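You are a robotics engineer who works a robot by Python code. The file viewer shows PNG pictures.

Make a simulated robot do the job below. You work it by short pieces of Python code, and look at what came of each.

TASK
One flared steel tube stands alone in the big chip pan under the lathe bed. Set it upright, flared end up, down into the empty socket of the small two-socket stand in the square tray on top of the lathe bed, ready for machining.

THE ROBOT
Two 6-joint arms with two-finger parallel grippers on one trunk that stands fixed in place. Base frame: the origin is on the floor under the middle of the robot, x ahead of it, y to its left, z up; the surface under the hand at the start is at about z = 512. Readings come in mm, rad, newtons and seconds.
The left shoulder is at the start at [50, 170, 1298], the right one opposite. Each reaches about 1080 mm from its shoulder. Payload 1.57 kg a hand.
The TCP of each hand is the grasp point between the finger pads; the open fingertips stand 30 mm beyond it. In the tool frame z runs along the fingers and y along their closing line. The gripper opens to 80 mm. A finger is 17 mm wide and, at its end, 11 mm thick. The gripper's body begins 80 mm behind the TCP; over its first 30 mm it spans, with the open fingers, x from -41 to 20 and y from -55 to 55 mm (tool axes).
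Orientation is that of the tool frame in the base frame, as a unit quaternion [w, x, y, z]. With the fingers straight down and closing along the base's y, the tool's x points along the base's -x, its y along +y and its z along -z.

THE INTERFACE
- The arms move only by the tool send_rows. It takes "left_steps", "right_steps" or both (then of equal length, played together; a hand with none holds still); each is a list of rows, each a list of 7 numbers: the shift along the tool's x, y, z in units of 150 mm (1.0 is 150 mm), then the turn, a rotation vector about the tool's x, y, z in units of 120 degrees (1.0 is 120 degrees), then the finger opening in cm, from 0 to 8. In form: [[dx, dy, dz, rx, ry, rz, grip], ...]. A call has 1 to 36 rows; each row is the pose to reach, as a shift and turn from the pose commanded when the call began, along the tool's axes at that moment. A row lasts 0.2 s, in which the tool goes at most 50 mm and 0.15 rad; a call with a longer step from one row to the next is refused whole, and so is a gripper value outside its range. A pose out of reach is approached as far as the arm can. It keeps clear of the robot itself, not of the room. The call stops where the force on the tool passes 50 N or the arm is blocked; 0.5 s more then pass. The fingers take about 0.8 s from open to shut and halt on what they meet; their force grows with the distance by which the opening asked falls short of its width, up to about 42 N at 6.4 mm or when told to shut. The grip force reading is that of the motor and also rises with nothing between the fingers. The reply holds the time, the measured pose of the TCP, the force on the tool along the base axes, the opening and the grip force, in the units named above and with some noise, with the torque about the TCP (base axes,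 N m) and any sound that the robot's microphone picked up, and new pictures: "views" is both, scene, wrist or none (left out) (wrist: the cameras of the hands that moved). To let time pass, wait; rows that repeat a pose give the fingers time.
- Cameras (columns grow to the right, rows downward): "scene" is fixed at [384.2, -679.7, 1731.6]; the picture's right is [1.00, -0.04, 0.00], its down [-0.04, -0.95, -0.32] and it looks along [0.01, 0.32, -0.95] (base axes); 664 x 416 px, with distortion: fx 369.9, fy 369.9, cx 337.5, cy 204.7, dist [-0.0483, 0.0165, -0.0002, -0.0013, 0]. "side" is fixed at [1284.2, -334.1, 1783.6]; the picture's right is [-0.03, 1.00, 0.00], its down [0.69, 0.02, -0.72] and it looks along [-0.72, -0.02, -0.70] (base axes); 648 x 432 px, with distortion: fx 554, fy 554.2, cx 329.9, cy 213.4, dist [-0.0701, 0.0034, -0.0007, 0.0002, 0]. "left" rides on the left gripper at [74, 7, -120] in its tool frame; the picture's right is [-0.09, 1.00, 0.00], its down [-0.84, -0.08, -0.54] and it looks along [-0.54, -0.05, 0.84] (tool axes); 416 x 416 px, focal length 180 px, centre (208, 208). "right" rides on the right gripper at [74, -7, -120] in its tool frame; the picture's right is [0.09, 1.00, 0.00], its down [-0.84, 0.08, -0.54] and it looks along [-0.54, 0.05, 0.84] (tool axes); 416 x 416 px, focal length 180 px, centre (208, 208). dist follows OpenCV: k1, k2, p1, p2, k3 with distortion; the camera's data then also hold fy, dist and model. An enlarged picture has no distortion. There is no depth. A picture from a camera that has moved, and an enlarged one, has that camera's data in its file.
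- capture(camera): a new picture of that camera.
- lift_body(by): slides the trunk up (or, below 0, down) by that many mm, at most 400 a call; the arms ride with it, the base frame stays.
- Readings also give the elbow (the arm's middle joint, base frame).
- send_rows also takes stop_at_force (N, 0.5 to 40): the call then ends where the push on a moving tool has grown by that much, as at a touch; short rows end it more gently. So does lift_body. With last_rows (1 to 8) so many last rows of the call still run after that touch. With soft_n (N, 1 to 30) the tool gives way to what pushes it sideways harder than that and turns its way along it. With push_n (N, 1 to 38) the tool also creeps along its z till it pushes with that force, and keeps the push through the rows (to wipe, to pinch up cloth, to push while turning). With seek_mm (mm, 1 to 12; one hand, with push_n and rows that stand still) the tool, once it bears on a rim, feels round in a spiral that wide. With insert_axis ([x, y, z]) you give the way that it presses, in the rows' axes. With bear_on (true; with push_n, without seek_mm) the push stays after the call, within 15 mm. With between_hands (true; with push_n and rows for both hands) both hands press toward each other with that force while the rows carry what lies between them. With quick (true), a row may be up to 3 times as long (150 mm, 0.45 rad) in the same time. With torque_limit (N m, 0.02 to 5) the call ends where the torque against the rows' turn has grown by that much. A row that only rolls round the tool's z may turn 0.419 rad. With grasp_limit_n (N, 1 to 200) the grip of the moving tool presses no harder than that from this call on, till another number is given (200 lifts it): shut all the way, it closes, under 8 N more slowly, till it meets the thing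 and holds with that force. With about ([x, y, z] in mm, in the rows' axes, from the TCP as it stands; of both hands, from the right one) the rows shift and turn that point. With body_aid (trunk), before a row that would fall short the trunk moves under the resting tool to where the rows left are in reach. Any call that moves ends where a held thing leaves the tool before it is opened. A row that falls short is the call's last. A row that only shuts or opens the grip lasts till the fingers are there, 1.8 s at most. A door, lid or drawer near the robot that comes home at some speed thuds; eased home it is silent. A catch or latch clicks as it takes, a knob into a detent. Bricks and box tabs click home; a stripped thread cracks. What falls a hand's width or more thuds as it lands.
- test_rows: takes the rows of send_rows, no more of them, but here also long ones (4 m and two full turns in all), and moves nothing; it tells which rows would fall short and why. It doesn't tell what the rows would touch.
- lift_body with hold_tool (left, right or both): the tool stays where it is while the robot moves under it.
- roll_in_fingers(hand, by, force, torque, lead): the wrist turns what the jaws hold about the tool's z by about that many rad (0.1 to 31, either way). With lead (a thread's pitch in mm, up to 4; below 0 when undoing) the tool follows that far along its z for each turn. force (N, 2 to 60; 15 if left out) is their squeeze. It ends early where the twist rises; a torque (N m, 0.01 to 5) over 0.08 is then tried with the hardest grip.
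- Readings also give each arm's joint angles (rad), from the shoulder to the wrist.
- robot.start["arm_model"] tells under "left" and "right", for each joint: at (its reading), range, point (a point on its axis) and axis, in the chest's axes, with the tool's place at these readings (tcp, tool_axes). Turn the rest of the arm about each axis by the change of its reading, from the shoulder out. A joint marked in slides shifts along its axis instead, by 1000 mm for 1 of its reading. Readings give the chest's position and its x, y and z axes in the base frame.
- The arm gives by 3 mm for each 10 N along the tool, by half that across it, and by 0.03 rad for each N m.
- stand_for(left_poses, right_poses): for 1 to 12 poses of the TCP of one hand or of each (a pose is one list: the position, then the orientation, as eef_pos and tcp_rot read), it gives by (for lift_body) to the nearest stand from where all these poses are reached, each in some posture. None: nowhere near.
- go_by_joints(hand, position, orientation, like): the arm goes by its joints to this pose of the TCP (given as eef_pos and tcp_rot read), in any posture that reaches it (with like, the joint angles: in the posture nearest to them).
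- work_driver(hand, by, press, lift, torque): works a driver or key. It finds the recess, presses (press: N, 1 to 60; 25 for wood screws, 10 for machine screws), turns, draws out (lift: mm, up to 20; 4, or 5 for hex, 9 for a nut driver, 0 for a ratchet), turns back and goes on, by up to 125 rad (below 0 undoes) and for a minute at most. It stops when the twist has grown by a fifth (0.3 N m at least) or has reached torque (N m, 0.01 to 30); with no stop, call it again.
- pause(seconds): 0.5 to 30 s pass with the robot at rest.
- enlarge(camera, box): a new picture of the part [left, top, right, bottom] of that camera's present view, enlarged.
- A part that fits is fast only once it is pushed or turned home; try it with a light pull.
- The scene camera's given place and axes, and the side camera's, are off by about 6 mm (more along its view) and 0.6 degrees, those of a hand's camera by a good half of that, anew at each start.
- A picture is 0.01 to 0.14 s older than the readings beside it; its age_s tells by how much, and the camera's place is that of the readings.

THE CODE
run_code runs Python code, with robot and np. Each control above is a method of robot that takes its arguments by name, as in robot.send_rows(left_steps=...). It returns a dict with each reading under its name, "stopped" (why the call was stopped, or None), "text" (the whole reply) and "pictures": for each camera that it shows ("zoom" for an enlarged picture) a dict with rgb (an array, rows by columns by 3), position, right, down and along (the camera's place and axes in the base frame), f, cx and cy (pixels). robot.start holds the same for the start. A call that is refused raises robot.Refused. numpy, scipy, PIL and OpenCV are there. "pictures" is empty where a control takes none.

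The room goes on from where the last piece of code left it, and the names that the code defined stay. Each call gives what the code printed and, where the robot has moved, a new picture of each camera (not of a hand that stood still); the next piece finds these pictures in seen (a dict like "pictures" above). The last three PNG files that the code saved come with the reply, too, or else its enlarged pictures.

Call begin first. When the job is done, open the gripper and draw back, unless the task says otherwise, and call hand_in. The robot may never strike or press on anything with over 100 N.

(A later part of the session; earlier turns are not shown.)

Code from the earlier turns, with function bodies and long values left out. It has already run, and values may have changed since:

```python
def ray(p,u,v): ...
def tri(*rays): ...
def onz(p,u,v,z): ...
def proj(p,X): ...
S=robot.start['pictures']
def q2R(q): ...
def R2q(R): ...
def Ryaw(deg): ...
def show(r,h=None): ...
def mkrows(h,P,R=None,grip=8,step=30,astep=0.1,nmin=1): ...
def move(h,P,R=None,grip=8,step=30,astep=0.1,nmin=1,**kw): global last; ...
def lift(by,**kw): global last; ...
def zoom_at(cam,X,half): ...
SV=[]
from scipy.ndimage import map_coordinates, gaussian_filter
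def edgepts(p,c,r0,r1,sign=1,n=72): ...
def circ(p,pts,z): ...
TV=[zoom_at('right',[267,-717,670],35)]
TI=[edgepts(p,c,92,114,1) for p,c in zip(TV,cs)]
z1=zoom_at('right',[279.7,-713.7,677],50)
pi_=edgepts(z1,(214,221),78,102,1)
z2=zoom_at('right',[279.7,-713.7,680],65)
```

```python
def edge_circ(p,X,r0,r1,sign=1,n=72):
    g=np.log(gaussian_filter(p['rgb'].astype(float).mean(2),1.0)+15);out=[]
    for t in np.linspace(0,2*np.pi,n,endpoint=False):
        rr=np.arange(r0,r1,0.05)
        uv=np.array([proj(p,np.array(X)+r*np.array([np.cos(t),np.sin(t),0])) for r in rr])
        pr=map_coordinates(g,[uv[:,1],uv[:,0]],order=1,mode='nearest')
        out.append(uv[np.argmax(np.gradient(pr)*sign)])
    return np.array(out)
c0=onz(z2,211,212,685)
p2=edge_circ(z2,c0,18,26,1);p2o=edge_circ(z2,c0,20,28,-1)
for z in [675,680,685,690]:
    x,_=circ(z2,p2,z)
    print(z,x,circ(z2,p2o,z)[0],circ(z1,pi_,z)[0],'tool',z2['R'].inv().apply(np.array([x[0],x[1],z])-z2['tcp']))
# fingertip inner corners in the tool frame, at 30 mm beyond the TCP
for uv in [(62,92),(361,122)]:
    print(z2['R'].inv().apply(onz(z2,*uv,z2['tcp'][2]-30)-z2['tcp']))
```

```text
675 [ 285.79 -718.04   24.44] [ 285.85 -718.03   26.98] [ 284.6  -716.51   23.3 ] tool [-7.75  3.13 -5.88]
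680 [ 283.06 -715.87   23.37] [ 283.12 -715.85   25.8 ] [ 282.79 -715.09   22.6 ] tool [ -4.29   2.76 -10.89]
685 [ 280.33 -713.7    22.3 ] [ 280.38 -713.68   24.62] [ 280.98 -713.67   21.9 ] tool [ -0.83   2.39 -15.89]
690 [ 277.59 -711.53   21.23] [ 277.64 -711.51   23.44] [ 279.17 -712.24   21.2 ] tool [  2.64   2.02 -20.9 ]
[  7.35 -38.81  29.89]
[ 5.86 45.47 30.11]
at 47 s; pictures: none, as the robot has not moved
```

```python
r0=robot.pause(seconds=1);show(r0,'right')
rows=[[0,0,0,0,0,0,g] for g in [7,6,5.6,5.2,4.8,4.4,4.0,3.5,3.5,3.5]]
last=robot.send_rows(right_steps=rows);show(last,'right')
z3=zoom_at('right',[279.7,-713.7,680],65)
lift(20)
last=robot.pause(seconds=1);show(last,'right')
z4=zoom_at('right',[279.7,-713.7,700],65)
f=robot.enlarge(camera='side',box=[150,200,258,290])
```

```text
t 48.1 stopped None
right pos [278.1, -714.8, 669.2] zyx [-44.77  -0.15   0.06] F [-0.3, 0.7, -0.9] M [0.01, -0.01, 0.0] gap 80.0 gf 0.1 j [1.175, 0.0, 0.103, 0.086, 0.005, -1.571, -0.393]
trunk [-395.0, 575.0] [0.3, -1.1, 890.0]
t 51.5 stopped None
right pos [277.9, -714.4, 669.3] zyx [-44.77  -0.11  -0.04] F [-1.0, -0.7, 1.3] M [-0.03, -0.04, 0.01] gap 46.9 gf 41.7 j [1.175, 0.0, 0.103, 0.086, 0.002, -1.569, -0.391]
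trunk [-395.0, 575.0] [0.3, -1.1, 890.0]
t 52.3 stopped None
left pos [450.0, 329.0, 689.7] zyx [45.18  0.18  0.42] F [-0.3, -0.1, 0.6] M [0.02, -0.01, 0.02] gap 79.9 gf 0.0 j [0.377, 0.0, 0.012, 0.017, -0.007, -1.573, 0.412]
right pos [279.0, -712.6, 689.1] zyx [-44.77   0.    -0.  ] F [0.0, -0.1, -2.7] M [-0.02, -0.01, -0.02] gap 46.9 gf 41.5 j [1.173, 0.0, 0.103, 0.086, 0.002, -1.571, -0.391]
trunk [-415.0, 555.0] [-0.5, -0.7, 908.7]
t 53.3 stopped None
right pos [277.9, -713.6, 688.6] zyx [-44.77   0.    -0.  ] F [0.0, -0.2, -3.7] M [-0.02, 0.02, 0.01] gap 46.9 gf 41.5 j [1.175, 0.0, 0.103, 0.086, 0.002, -1.571, -0.391]
trunk [-415.0, 555.0] [-0.4, -0.7, 908.2]
at 53 s; pictures: scene, right, left, side, 055_zoom.png, 059_zoom.png, 060_zoom.png
```

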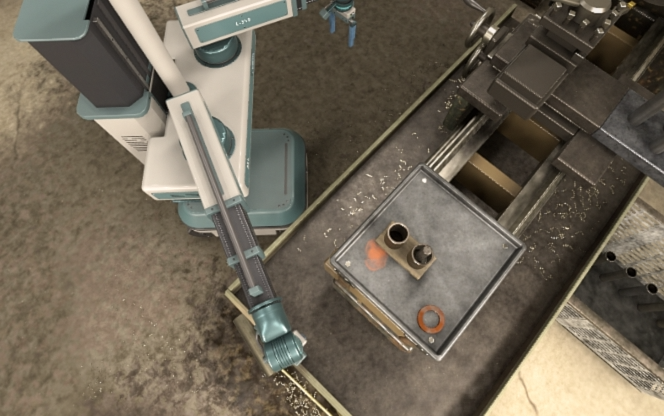

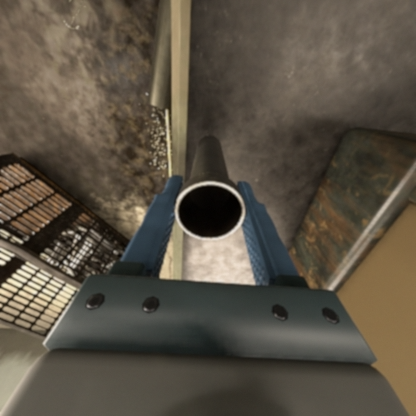

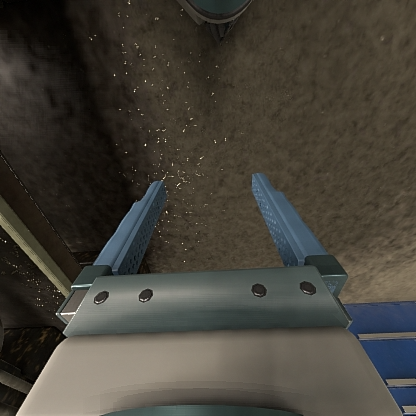

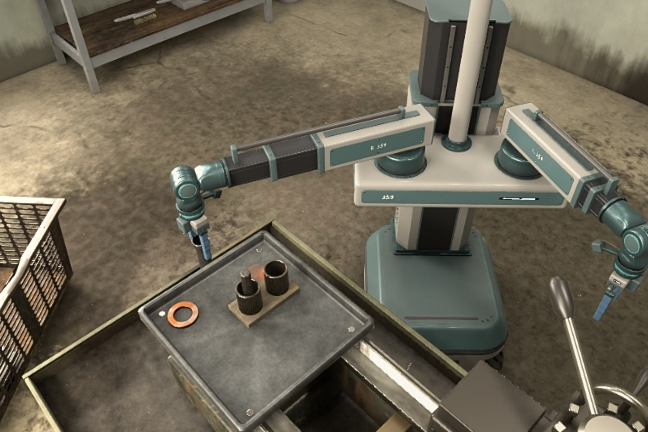

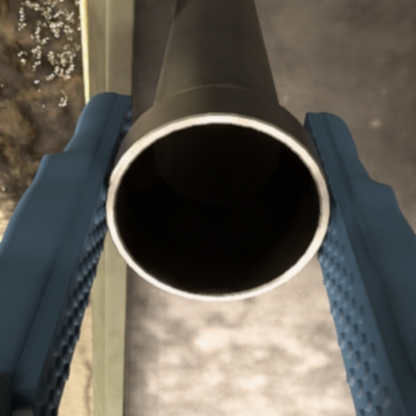

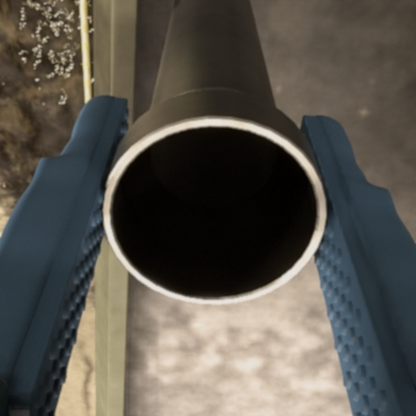

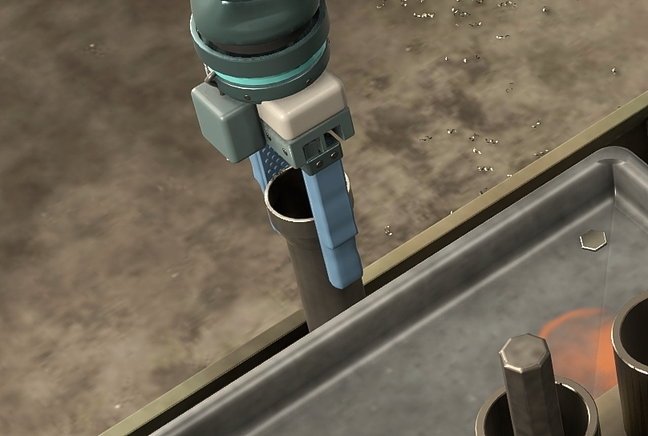

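```python
lift(230)
lift(200)
P=np.array(last['right_eef_pos'])
def zoom_side(cam,X,hw,hh):
    p=S[cam];u,v=proj(p,X);u=int(round(u));v=int(round(v))
    H,W=p['rgb'].shape[:2]
    u=min(max(u,hw),W-hw);v=min(max(v,hh),H-hh)
    return robot.enlarge(camera=cam,box=[u-hw,v-hh,u+hw,v+hh])['pictures']['zoom']
s1=zoom_side('side',P-[0,0,70],75,50)
z5=zoom_at('right',P-[0,0,70],60)
```

```text
t 56.5 stopped None
left pos [448.5, 330.7, 918.8] zyx [45.18  0.18  0.42] F [-0.4, 0.2, -0.1] M [-0.01, -0.02, 0.01] gap 79.9 gf 0.0 j [0.379, 0.0, 0.012, 0.017, -0.007, -1.573, 0.41]
right pos [277.9, -713.2, 918.3] zyx [-44.77   0.    -0.  ] F [0.5, 1.2, -3.1] M [-0.02, -0.02, -0.01] gap 46.9 gf 41.6 j [1.173, 0.0, 0.103, 0.086, 0.002, -1.571, -0.391]
trunk [-645.0, 325.0] [0.8, -0.3, 1138.7]
t 59.2 stopped None
left pos [450.0, 329.0, 1118.5] zyx [45.18  0.18  0.42] F [-0.2, 0.1, 0.2] M [-0.01, 0.0, 0.02] gap 79.9 gf 0.1 j [0.379, 0.0, 0.012, 0.017, -0.007, -1.573, 0.41]
right pos [278.2, -712.9, 1118.1] zyx [-44.77   0.    -0.  ] F [0.1, 0.4, -3.2] M [0.03, 0.01, 0.04] gap 46.9 gf 42.1 j [1.175, 0.0, 0.103, 0.086, 0.002, -1.571, -0.393]
trunk [-845.0, 125.0] [1.5, -0.3, 1339.5]
at 59 s; pictures: scene, right, left, side, 064_zoom.png, 066_zoom.png
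```

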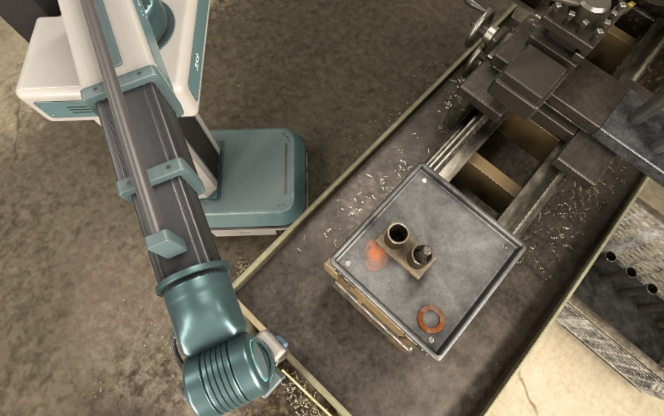

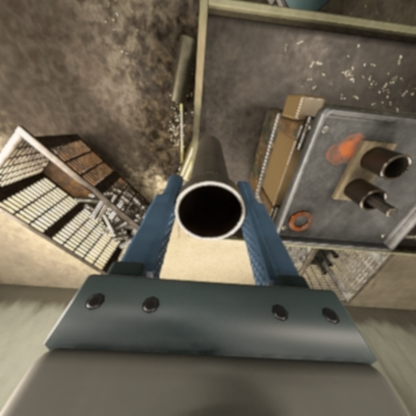

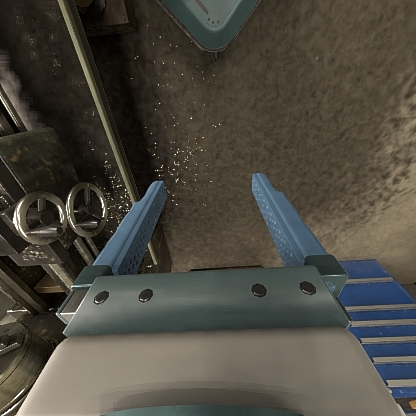

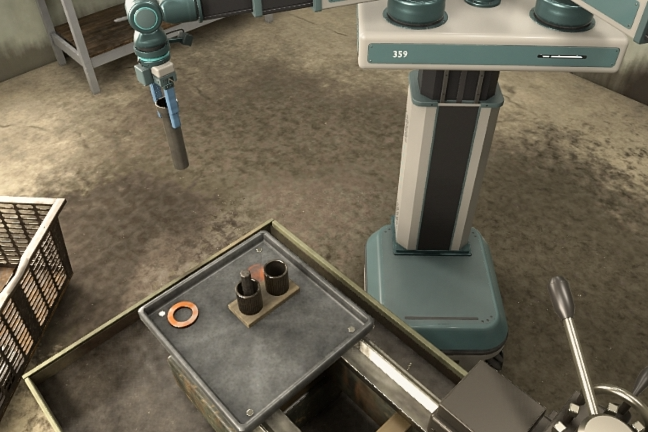

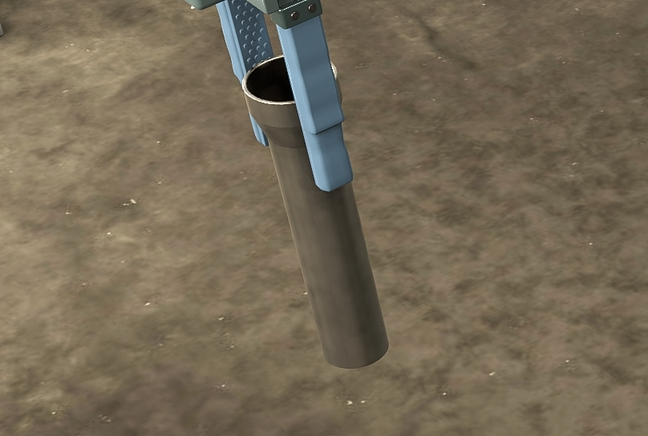

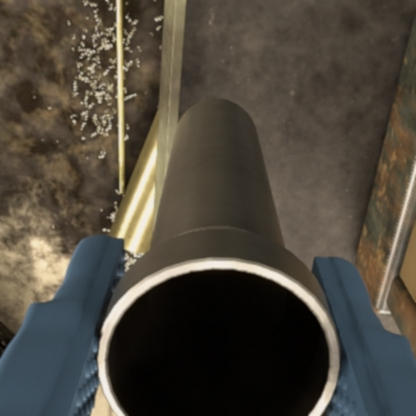

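```python
G=3.5
move('right',[542.6,-471.3,1118],Ryaw(-45),grip=G,step=14)
last=robot.pause(seconds=0.5);show(last,'right')
P=np.array(last['right_eef_pos'])
s2=zoom_side('side',[540,-471,980],90,60)
z6=zoom_at('right',[542.6,-471.3,930],35)
s3=zoom_side('scene',[540,-471,950],56,35)
```

```text
t 64.8 stopped None
right pos [545.4, -472.0, 1118.2] zyx [-44.92   0.    -0.  ] F [0.6, 0.1, -3.3] M [0.0, 0.0, -0.01] gap 46.9 gf 41.3 j [0.548, 0.0, 0.098, 0.082, 0.0, -1.569, 0.236]
trunk [-845.0, 125.0] [2.0, -0.3, 1339.8]
t 65.3 stopped None
right pos [545.4, -471.7, 1118.2] zyx [-44.92  -0.04   0.11] F [0.0, -0.2, -3.2] M [-0.01, -0.01, 0.02] gap 46.9 gf 40.7 j [0.546, 0.0, 0.098, 0.082, 0.002, -1.569, 0.236]
trunk [-845.0, 125.0] [1.9, -0.5, 1339.8]
at 65 s; pictures: scene, right, side, 070_zoom.png, 072_zoom.png, 073_zoom.png
```

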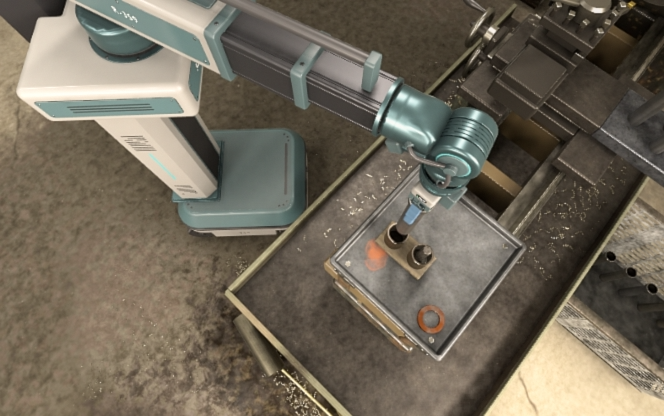

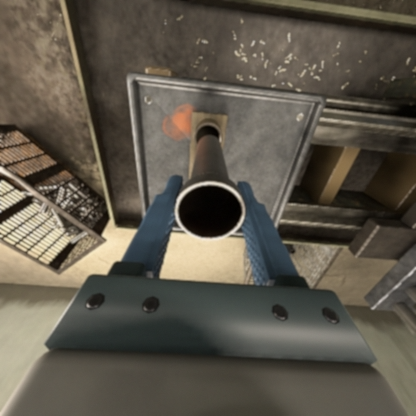

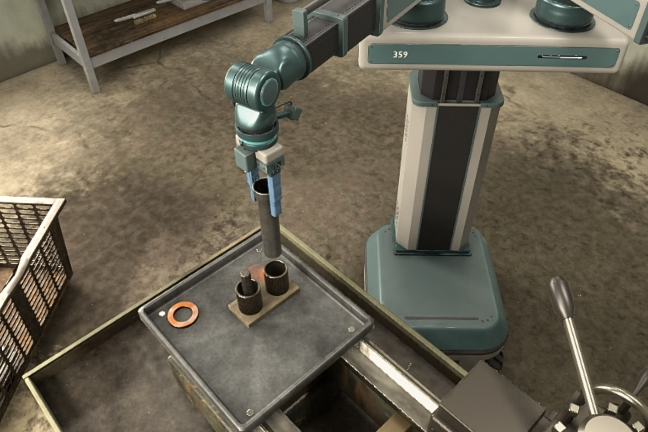

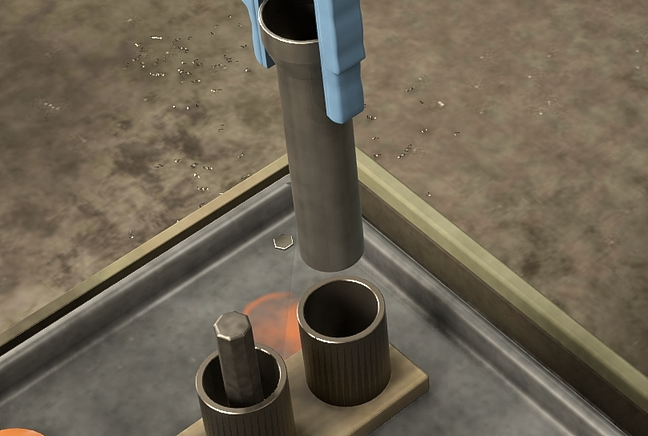

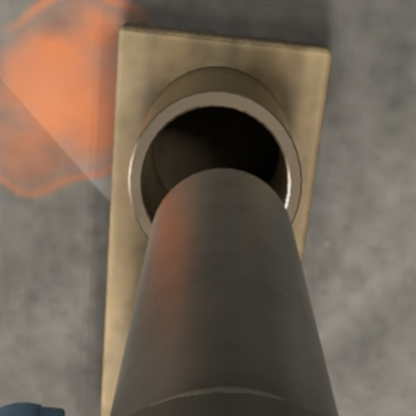

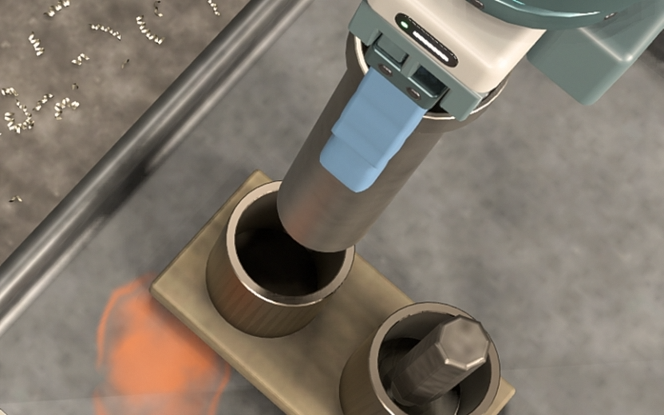

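```python
move('right',[542.6,-471.3,last['right_eef_pos'][2]],None,grip=G,nmin=3)
lift(-42,stop_at_force=4)
s2=zoom_side('side',[535,-470,910],54,36)
z6=zoom_at('right',[542.6,-471.3,910],35)
s3=zoom_side('scene',[535,-470,910],56,35)
```

```text
t 66.1 stopped None
right pos [542.3, -472.0, 1118.9] zyx [-44.92  -0.04   0.11] F [0.1, 0.5, -2.6] M [-0.04, -0.02, 0.01] gap 46.9 gf 41.7 j [0.552, 0.0, 0.096, 0.08, 0.002, -1.569, 0.23]
trunk [-845.0, 125.0] [1.8, -0.5, 1339.8]
t 69.2 stopped None
left pos [450.2, 330.4, 1077.4] zyx [45.18  0.18  0.42] F [0.0, 0.4, 0.2] M [0.0, -0.01, -0.02] gap 79.9 gf 0.1 j [0.377, 0.0, 0.012, 0.017, -0.007, -1.573, 0.412]
right pos [543.4, -471.9, 1076.6] zyx [-44.92  -0.04   0.11] F [-0.4, 0.4, -3.5] M [-0.01, 0.0, 0.02] gap 46.9 gf 41.6 j [0.552, 0.0, 0.096, 0.08, 0.002, -1.569, 0.232]
trunk [-803.0, 167.0] [1.7, -1.3, 1296.9]
at 69 s; pictures: scene, right, left, side, 077_zoom.png, 079_zoom.png, 080_zoom.png
```

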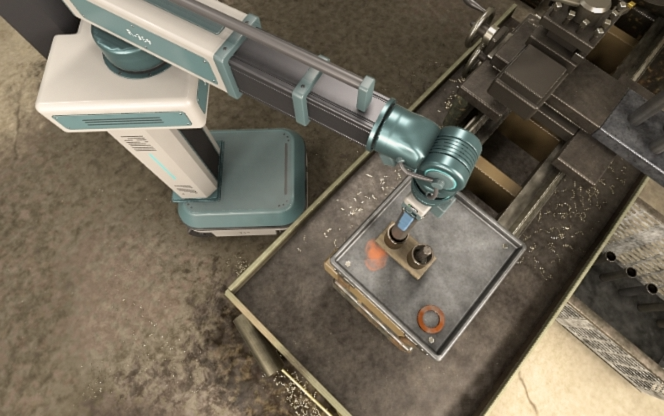

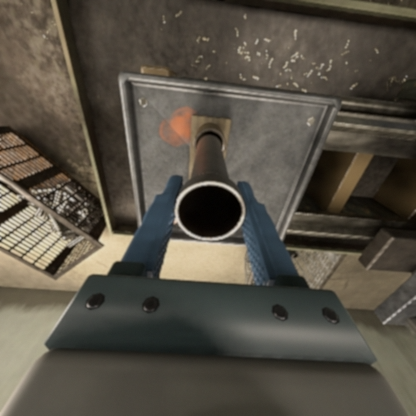

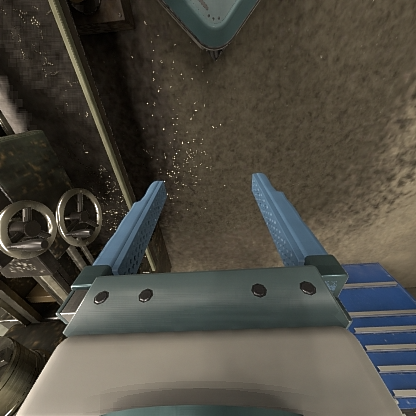

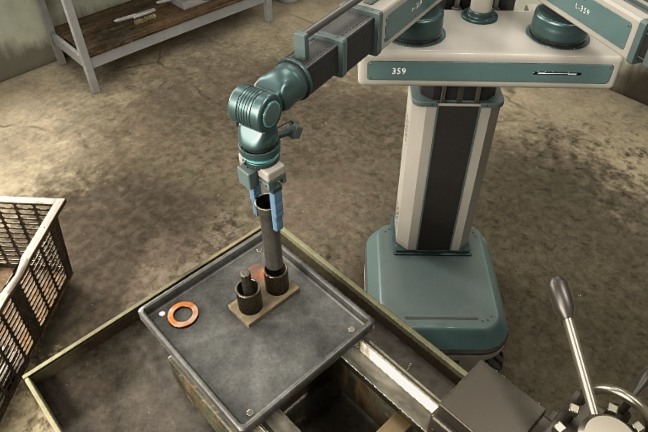

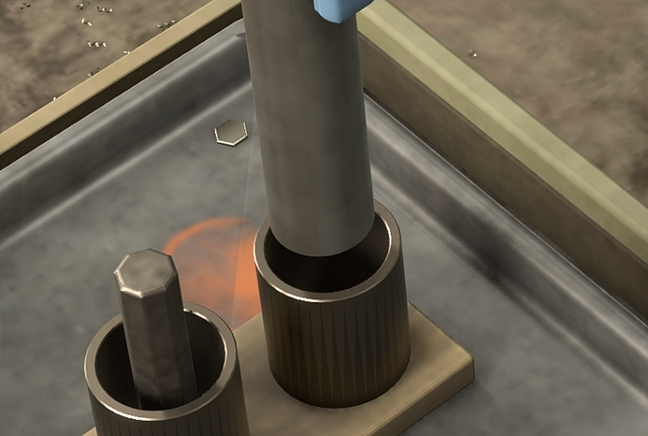

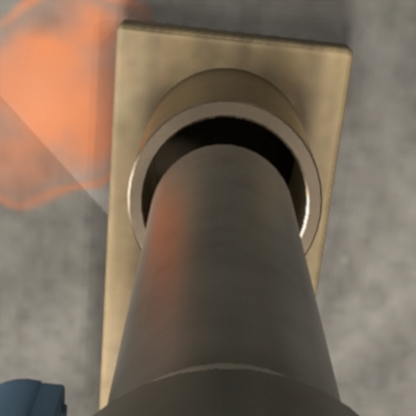

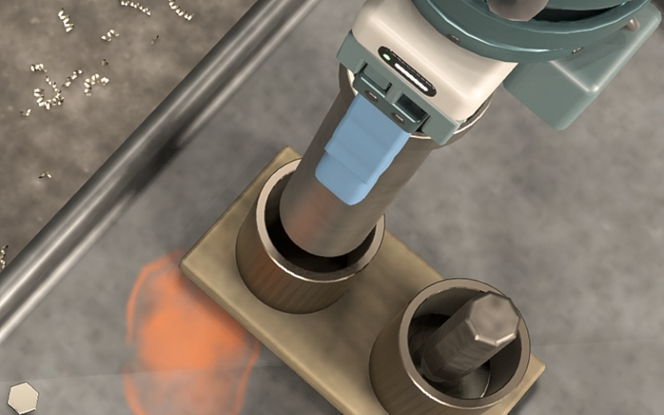

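```python
print('foot',tri(ray(s2,322,215),ray(s3,324.5,214)))
print('sock',tri(ray(s2,327.5,247),ray(s3,320.5,219.5)))
for z in [915,920]:
    print(z,circ(z6,[(153,200),(166,172),(188,153),(222,143),(255,151),(279,172),(292,200)],z))
print(circ(z6,[(141,200),(152,160),(180,129),(224,115),(268,128),(296,158),(307,200)],902))
```

```text
foot (array([ 533.62, -471.1 ,  908.47]), [0.6, 0.6])
sock (array([ 534.78, -469.75,  892.97]), [0.2, 0.2])
915 (array([ 545.11, -469.37,   18.47]), np.float64(0.040524246030621214))
920 (array([ 544.09, -468.59,   18.14]), np.float64(0.03983987906713793))
(array([ 545.11, -468.65,   22.32]), np.float64(0.04775759035826255))
at 69 s; pictures: none, as the robot has not moved
```

```python
P=np.array(last['right_eef_pos'])
move('right',P+[0.7,0.9,0],None,grip=G,nmin=2)
lift(-40,stop_at_force=3)
s2=zoom_side('side',[535,-470,910],54,36)
z6=zoom_at('right',[542.6,-471.3,910],35)
s3=zoom_side('scene',[535,-470,910],56,35)
```

```text
t 69.9 stopped None
right pos [543.9, -472.2, 1078.0] zyx [-44.92  -0.04   0.11] F [0.3, 0.1, -3.2] M [-0.02, 0.01, 0.04] gap 46.9 gf 41.4 j [0.548, 0.0, 0.096, 0.08, 0.002, -1.569, 0.234]
trunk [-803.0, 167.0] [1.7, -1.3, 1297.0]
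t 73.0 stopped None
left pos [449.3, 329.4, 1038.3] zyx [45.18  0.18  0.42] F [0.1, 0.4, -0.1] M [-0.01, 0.0, -0.03] gap 79.9 gf 0.1 j [0.377, 0.0, 0.012, 0.017, -0.007, -1.573, 0.412]
right pos [542.9, -470.4, 1037.9] zyx [-44.92  -0.04   0.11] F [0.2, 0.6, -2.8] M [-0.02, 0.02, -0.01] gap 46.9 gf 41.5 j [0.548, 0.0, 0.096, 0.08, 0.002, -1.569, 0.234]
trunk [-763.0, 207.0] [2.3, -0.7, 1257.5]
at 73 s; pictures: scene, right, left, side, 084_zoom.png, 086_zoom.png, 087_zoom.png
```

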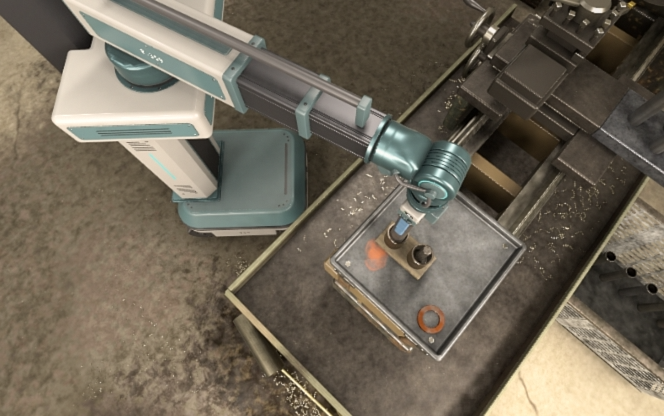

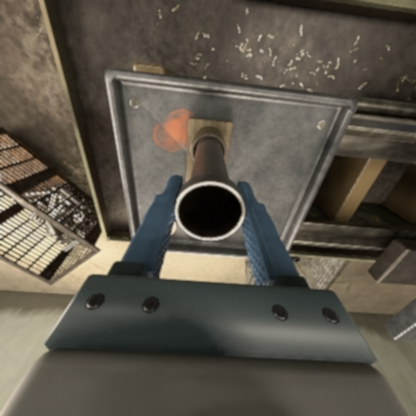

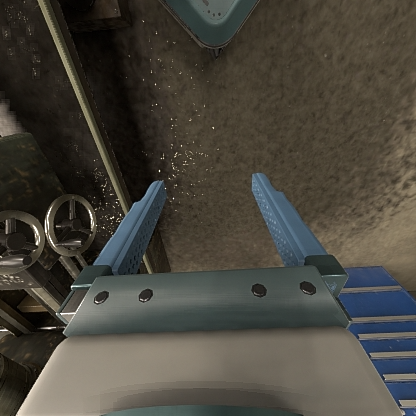

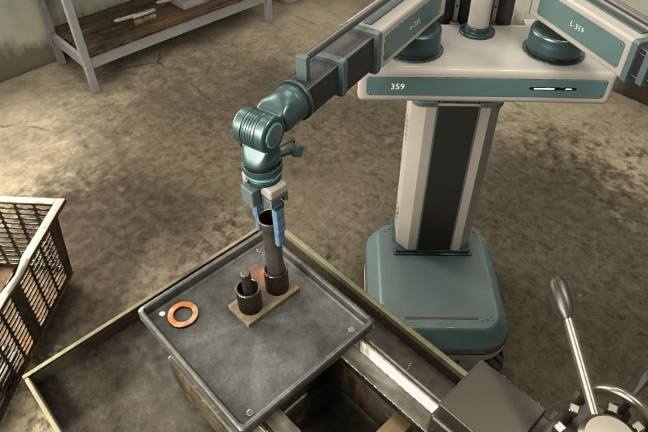

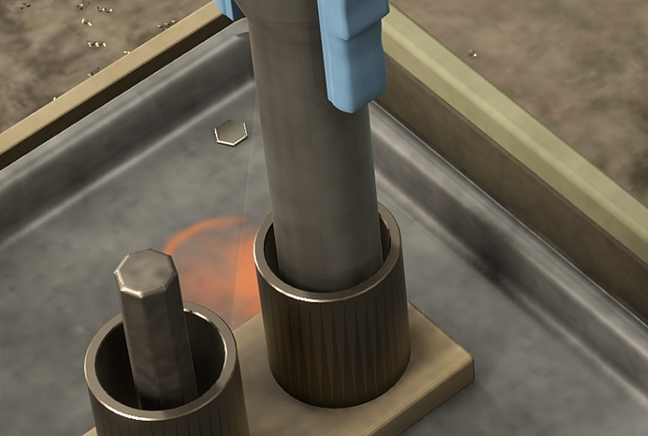

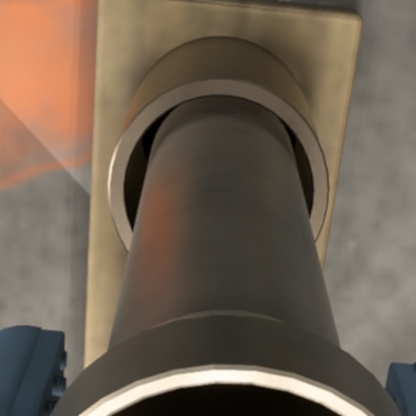

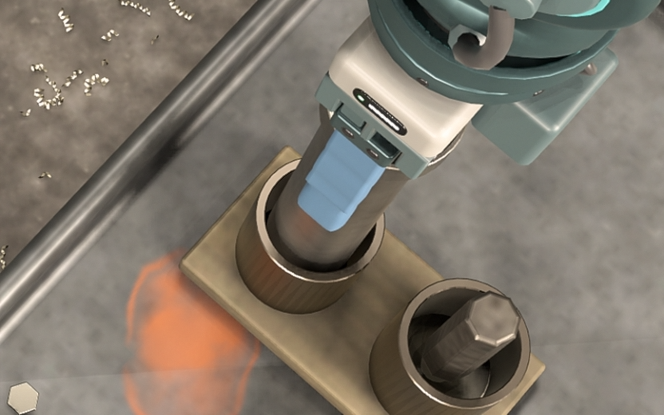

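```python
r=lift(-28,stop_at_force=3)
for i in range(8):
    if r['stopped'] or r['right_wrist_force'][2]>-1: break
    r=lift(-3,stop_at_force=3)
print(r['text'])
last=robot.pause(seconds=1);show(last,'right')
s2=zoom_side('side',[535,-470,925],75,50)
s3=zoom_side('scene',[535,-470,910],56,35)
```

```text
t 75.3 stopped None
left pos [450.2, 330.0, 1009.2] zyx [45.18  0.18  0.42] F [-0.3, -0.1, 0.2] M [0.01, 0.02, 0.01] gap 79.9 gf 0.1 j [0.379, 0.0, 0.012, 0.017, -0.007, -1.573, 0.41]
right pos [542.6, -470.1, 1009.0] zyx [-44.92  -0.04   0.11] F [0.2, -0.4, -3.2] M [-0.02, -0.04, -0.03] gap 46.9 gf 41.8 j [0.548, 0.0, 0.096, 0.08, 0.002, -1.569, 0.234]
trunk [-735.0, 235.0] [2.0, -0.8, 1229.2]
t 76.0 stopped None
left pos [449.7, 329.1, 1006.6] zyx [45.18  0.18  0.42] F [0.0, 0.2, -0.9] M [0.02, -0.01, 0.02] gap 79.9 gf 0.1 j [0.379, 0.0, 0.012, 0.017, -0.007, -1.573, 0.41]
right pos [542.4, -470.2, 1005.4] zyx [-44.92  -0.04   0.11] F [-0.3, -0.1, -3.3] M [0.0, 0.02, -0.01] gap 46.9 gf 41.6 j [0.55, 0.0, 0.096, 0.08, 0.002, -1.569, 0.232]
trunk [-732.0, 238.0] [0.9, 0.2, 1226.6]
t 77.2 stopped the force on the tool changed by as much as was asked; the commanded pose is now the measured one
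left pos [448.6, 329.3, 1003.3] zyx [45.18  0.18  0.42] F [-0.5, -0.3, -0.4] M [0.0, 0.02, -0.02] gap 79.9 gf 0.1 j [0.377, 0.0, 0.012, 0.017, -0.007, -1.573, 0.412]
right pos [543.5, -470.5, 1003.9] zyx [-44.92  -0.15   0.06] F [0.7, -1.3, 7.8] M [-0.01, 0.01, -0.01] gap 46.9 gf 41.1 j [0.55, 0.0, 0.096, 0.08, 0.002, -1.569, 0.234]
trunk [-730.0, 240.0] [0.7, 0.6, 1223.6]
t: 77.2
left_eef_pos: [448.6, 329.3, 1003.3]
left_tcp_rot: [0.0, -0.384, 0.923, 0.004]
left_wrist_force: [-0.5, -0.3, -0.4]
left_moment: [0.0, 0.02, -0.02]
left_finger_gap: 79.9
left_grip_force: 0.1
left_joint angles: [0.377, 0.0, 0.012, 0.017, -0.007, -1.573, 0.412]
left_elbow: [355.7, 290.5, 1224.3]
right_eef_pos: [543.5, -470.5, 1003.9]
right_tcp_rot: [0.001, 0.382, 0.924, 0.001]
right_wrist_force: [0.7, -1.3, 7.8]
right_moment: [-0.01, 0.01, -0.01]
right_finger_gap: 46.9
right_grip_force: 41.1
right_joint angles: [0.55, 0.0, 0.096, 0.08, 0.002, -1.569, 0.234]
right_elbow: [457.6, -418.7, 1223.9]
trunk travel left (down, up): [-730.0, 240.0]
chest position: [0.7, 0.6, 1223.6]
chest axes: [[1.0, 0.0, -0.0006], [0.0, 1.0, 0.0], [0.0006, 0.0, 1.0]]
stopped: the force on the tool changed by as much as was asked; the commanded pose is now the measured one
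t 78.2 stopped None
right pos [543.5, -470.5, 1003.9] zyx [-44.92  -0.15   0.06] F [1.3, -0.9, 11.1] M [0.02, -0.03, -0.03] gap 46.9 gf 41.9 j [0.55, 0.0, 0.096, 0.08, 0.002, -1.569, 0.234]
trunk [-730.0, 240.0] [0.6, 0.7, 1223.6]
at 78 s; pictures: scene, right, left, side, 093_zoom.png, 094_zoom.png
```

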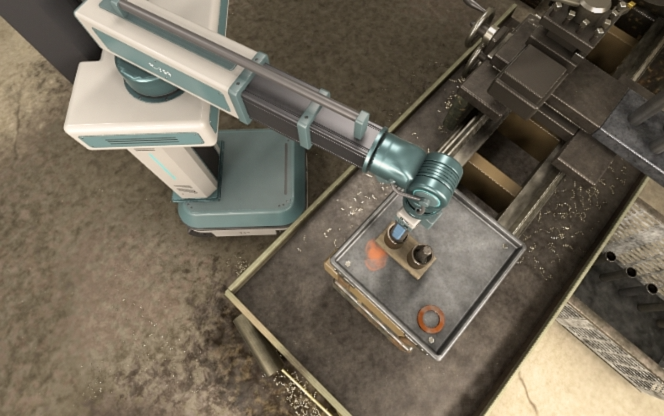

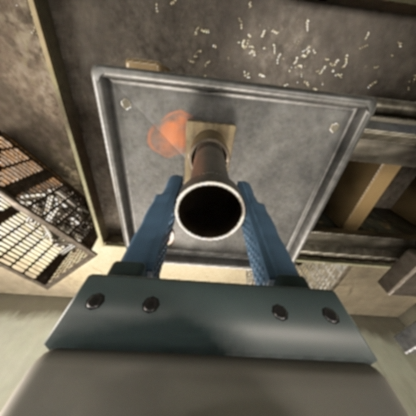

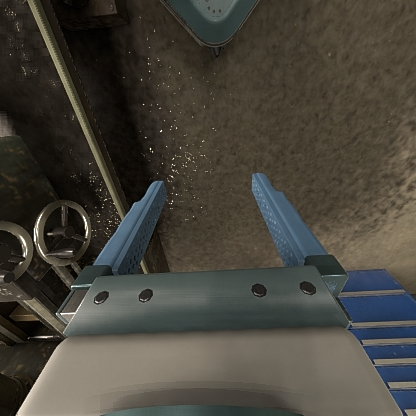

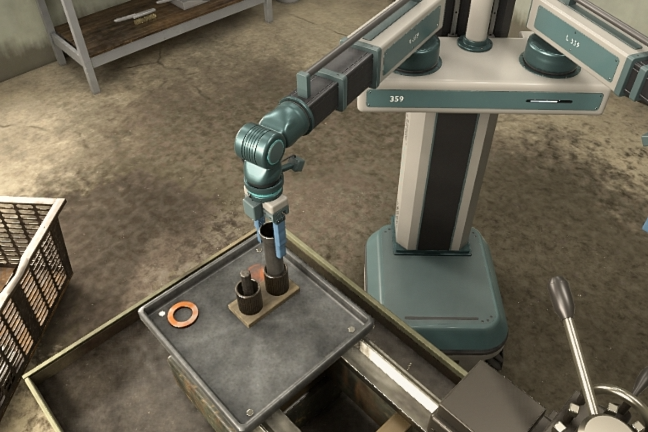

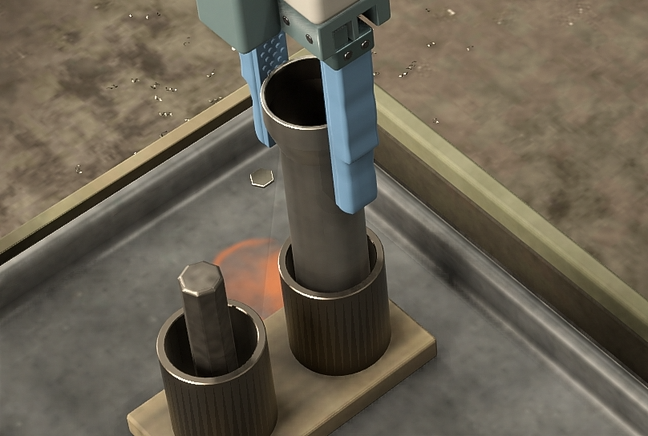

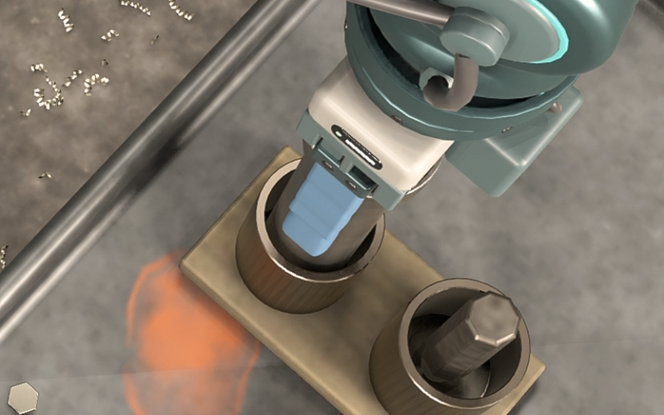

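```python
pts=[(181,197),(190,216),(212,237),(247,246),(283,236),(305,215),(315,192)]
for z in [835,845,855]: print('floor',z,circ(SV[1],pts,z)[0])
lift(1)
rows=[[0,0,0,0,0,0,g] for g in [4.0,4.4,4.8,5.2,5.6,6,7,8,8]]
last=robot.send_rows(right_steps=rows);show(last,'right')
lift(70,stop_at_force=4)
lift(70)
last=robot.pause(seconds=2)
s2=zoom_side('side',[535,-470,925],75,50)
z7=zoom_at('right',[542.6,-471.3,960],45)
s3=zoom_side('scene',[535,-470,930],56,35)
```

```text
floor 835 [ 546.39 -473.26   22.67]
floor 845 [ 545.93 -471.25   22.05]
floor 855 [ 545.46 -469.24   21.42]
t 78.7 stopped None
left pos [449.8, 328.3, 1003.7] zyx [45.18  0.18  0.42] F [-0.9, 0.1, 0.2] M [-0.01, 0.02, -0.02] gap 79.9 gf 0.0 j [0.377, 0.0, 0.012, 0.017, -0.007, -1.573, 0.412]
right pos [543.6, -470.8, 1004.1] zyx [-44.92  -0.04   0.11] F [0.5, 0.5, -2.6] M [-0.02, -0.01, 0.0] gap 46.9 gf 41.3 j [0.55, 0.0, 0.096, 0.08, 0.002, -1.569, 0.232]
trunk [-731.0, 239.0] [0.9, -1.4, 1224.3]
t 81.7 stopped None
right pos [542.3, -471.7, 1003.7] zyx [-44.77  -0.19   0.17] F [0.3, -0.3, -0.1] M [-0.02, 0.01, 0.0] gap 79.7 gf 0.0 j [0.55, 0.0, 0.096, 0.08, 0.003, -1.569, 0.232]
trunk [-731.0, 239.0] [0.6, -1.2, 1224.5]
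t 86.5 stopped None
left pos [450.2, 328.6, 1074.1] zyx [45.18  0.18  0.42] F [-0.5, -0.5, -0.3] M [0.01, 0.01, -0.03] gap 79.9 gf 0.1 j [0.377, 0.0, 0.012, 0.016, -0.007, -1.573, 0.412]
right pos [542.8, -470.6, 1073.9] zyx [-44.77  -0.19   0.17] F [-0.3, -0.3, 0.6] M [-0.02, 0.02, -0.03] gap 79.7 gf 0.0 j [0.55, 0.0, 0.096, 0.08, 0.003, -1.569, 0.232]
trunk [-801.0, 169.0] [2.0, -0.2, 1295.2]
t 87.9 stopped None
left pos [450.1, 328.4, 1144.3] zyx [45.18  0.18  0.42] F [0.4, 0.3, -0.1] M [0.0, 0.03, 0.01] gap 79.9 gf 0.1 j [0.377, 0.0, 0.012, 0.017, -0.007, -1.573, 0.414]
right pos [543.2, -471.2, 1144.3] zyx [-44.77  -0.19   0.17] F [-0.1, 0.5, 0.3] M [-0.01, 0.0, 0.04] gap 79.7 gf 0.0 j [0.55, 0.0, 0.096, 0.08, 0.003, -1.569, 0.232]
trunk [-871.0, 99.0] [1.0, -0.7, 1366.3]
at 90 s; pictures: scene, right, left, side, 101_zoom.png, 103_zoom.png, 104_zoom.png
```

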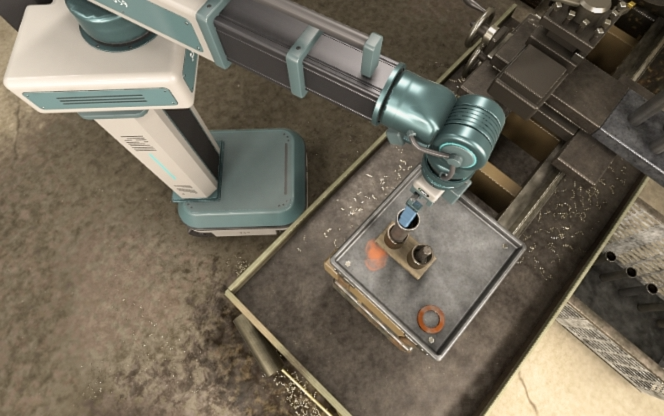

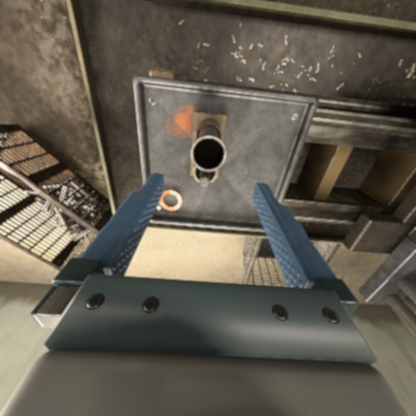

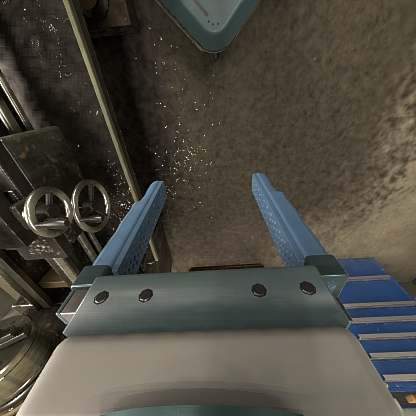

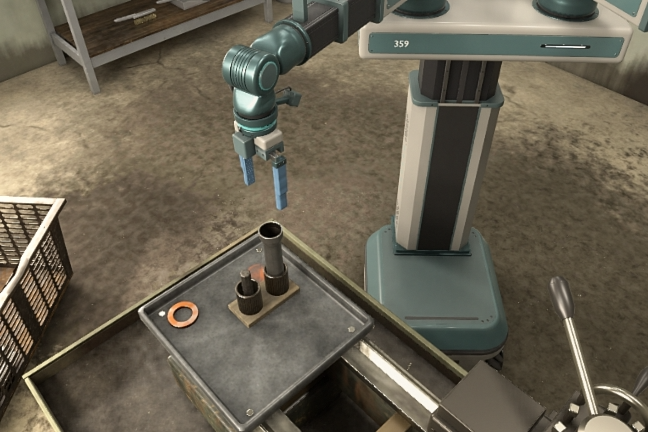

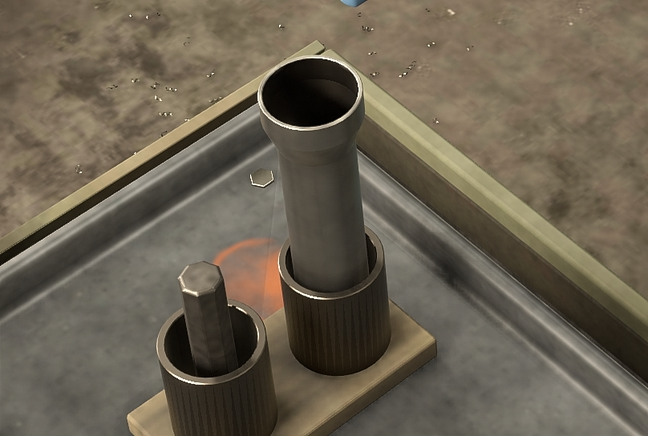

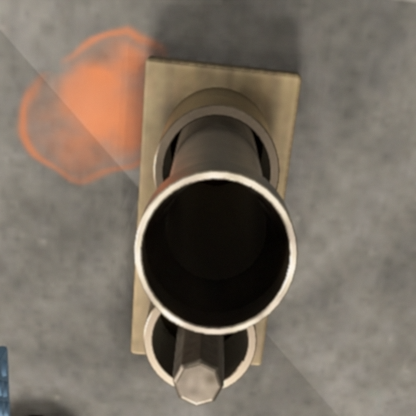

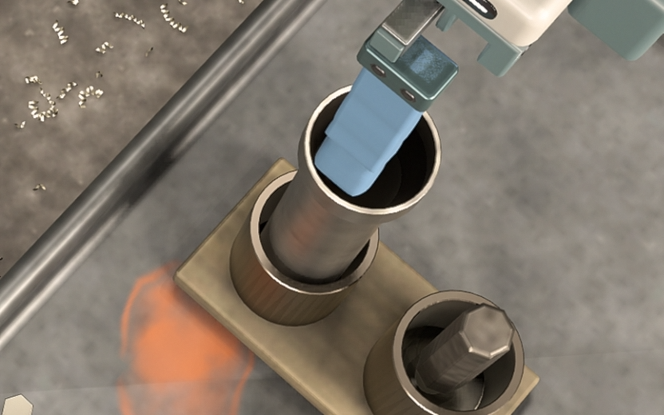

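```python
move('right',[400,-450,1144],Ryaw(-45),grip=8,step=20)
last=robot.pause(seconds=2)
s2=zoom_side('side',[535,-470,925],75,50)
s3=zoom_side('scene',[535,-470,930],56,35)
print('top',tri(ray(s2,311,93),ray(s3,369.5,149)),'socket rim was (534.8,-469.8,893)')
```

```text
t 92.0 stopped None
right pos [399.7, -447.8, 1145.4] zyx [-44.77  -0.3    0.12] F [0.1, -0.3, -1.1] M [0.03, -0.02, -0.01] gap 79.7 gf 0.0 j [0.677, 0.0, 0.03, 0.016, 0.003, -1.569, 0.105]
trunk [-871.0, 99.0] [0.5, -0.6, 1366.4]
top (array([ 535.34, -470.69, 1010.29]), [0.0, 0.0]) socket rim was (534.8,-469.8,893)
at 94 s; pictures: scene, right, side, 108_zoom.png, 109_zoom.png
```

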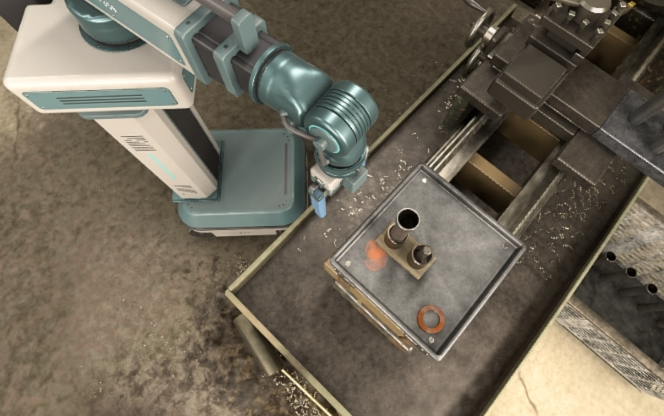

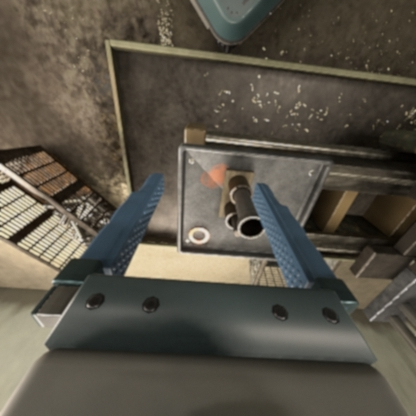

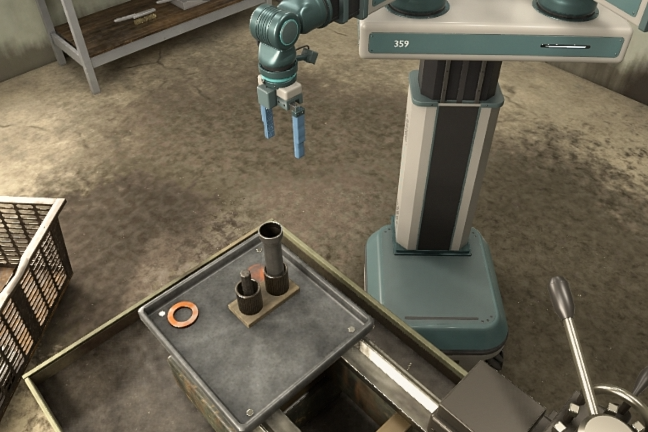

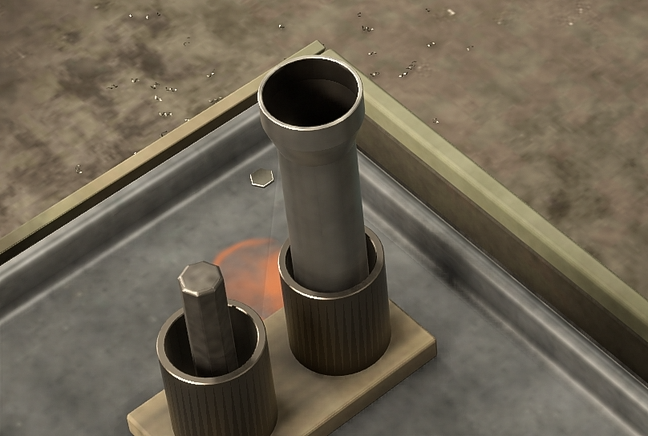

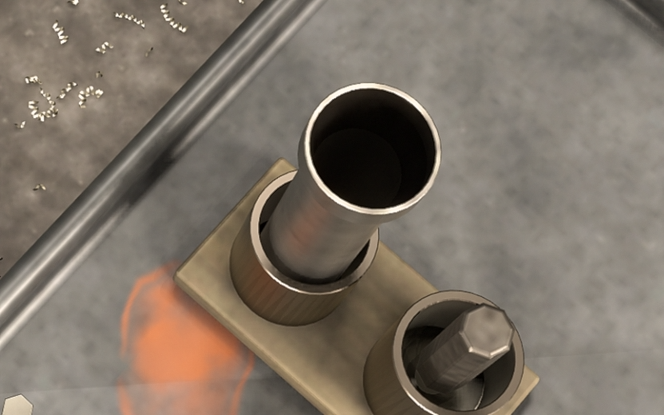

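Request:
hand_in()

```text
Handed in.
```

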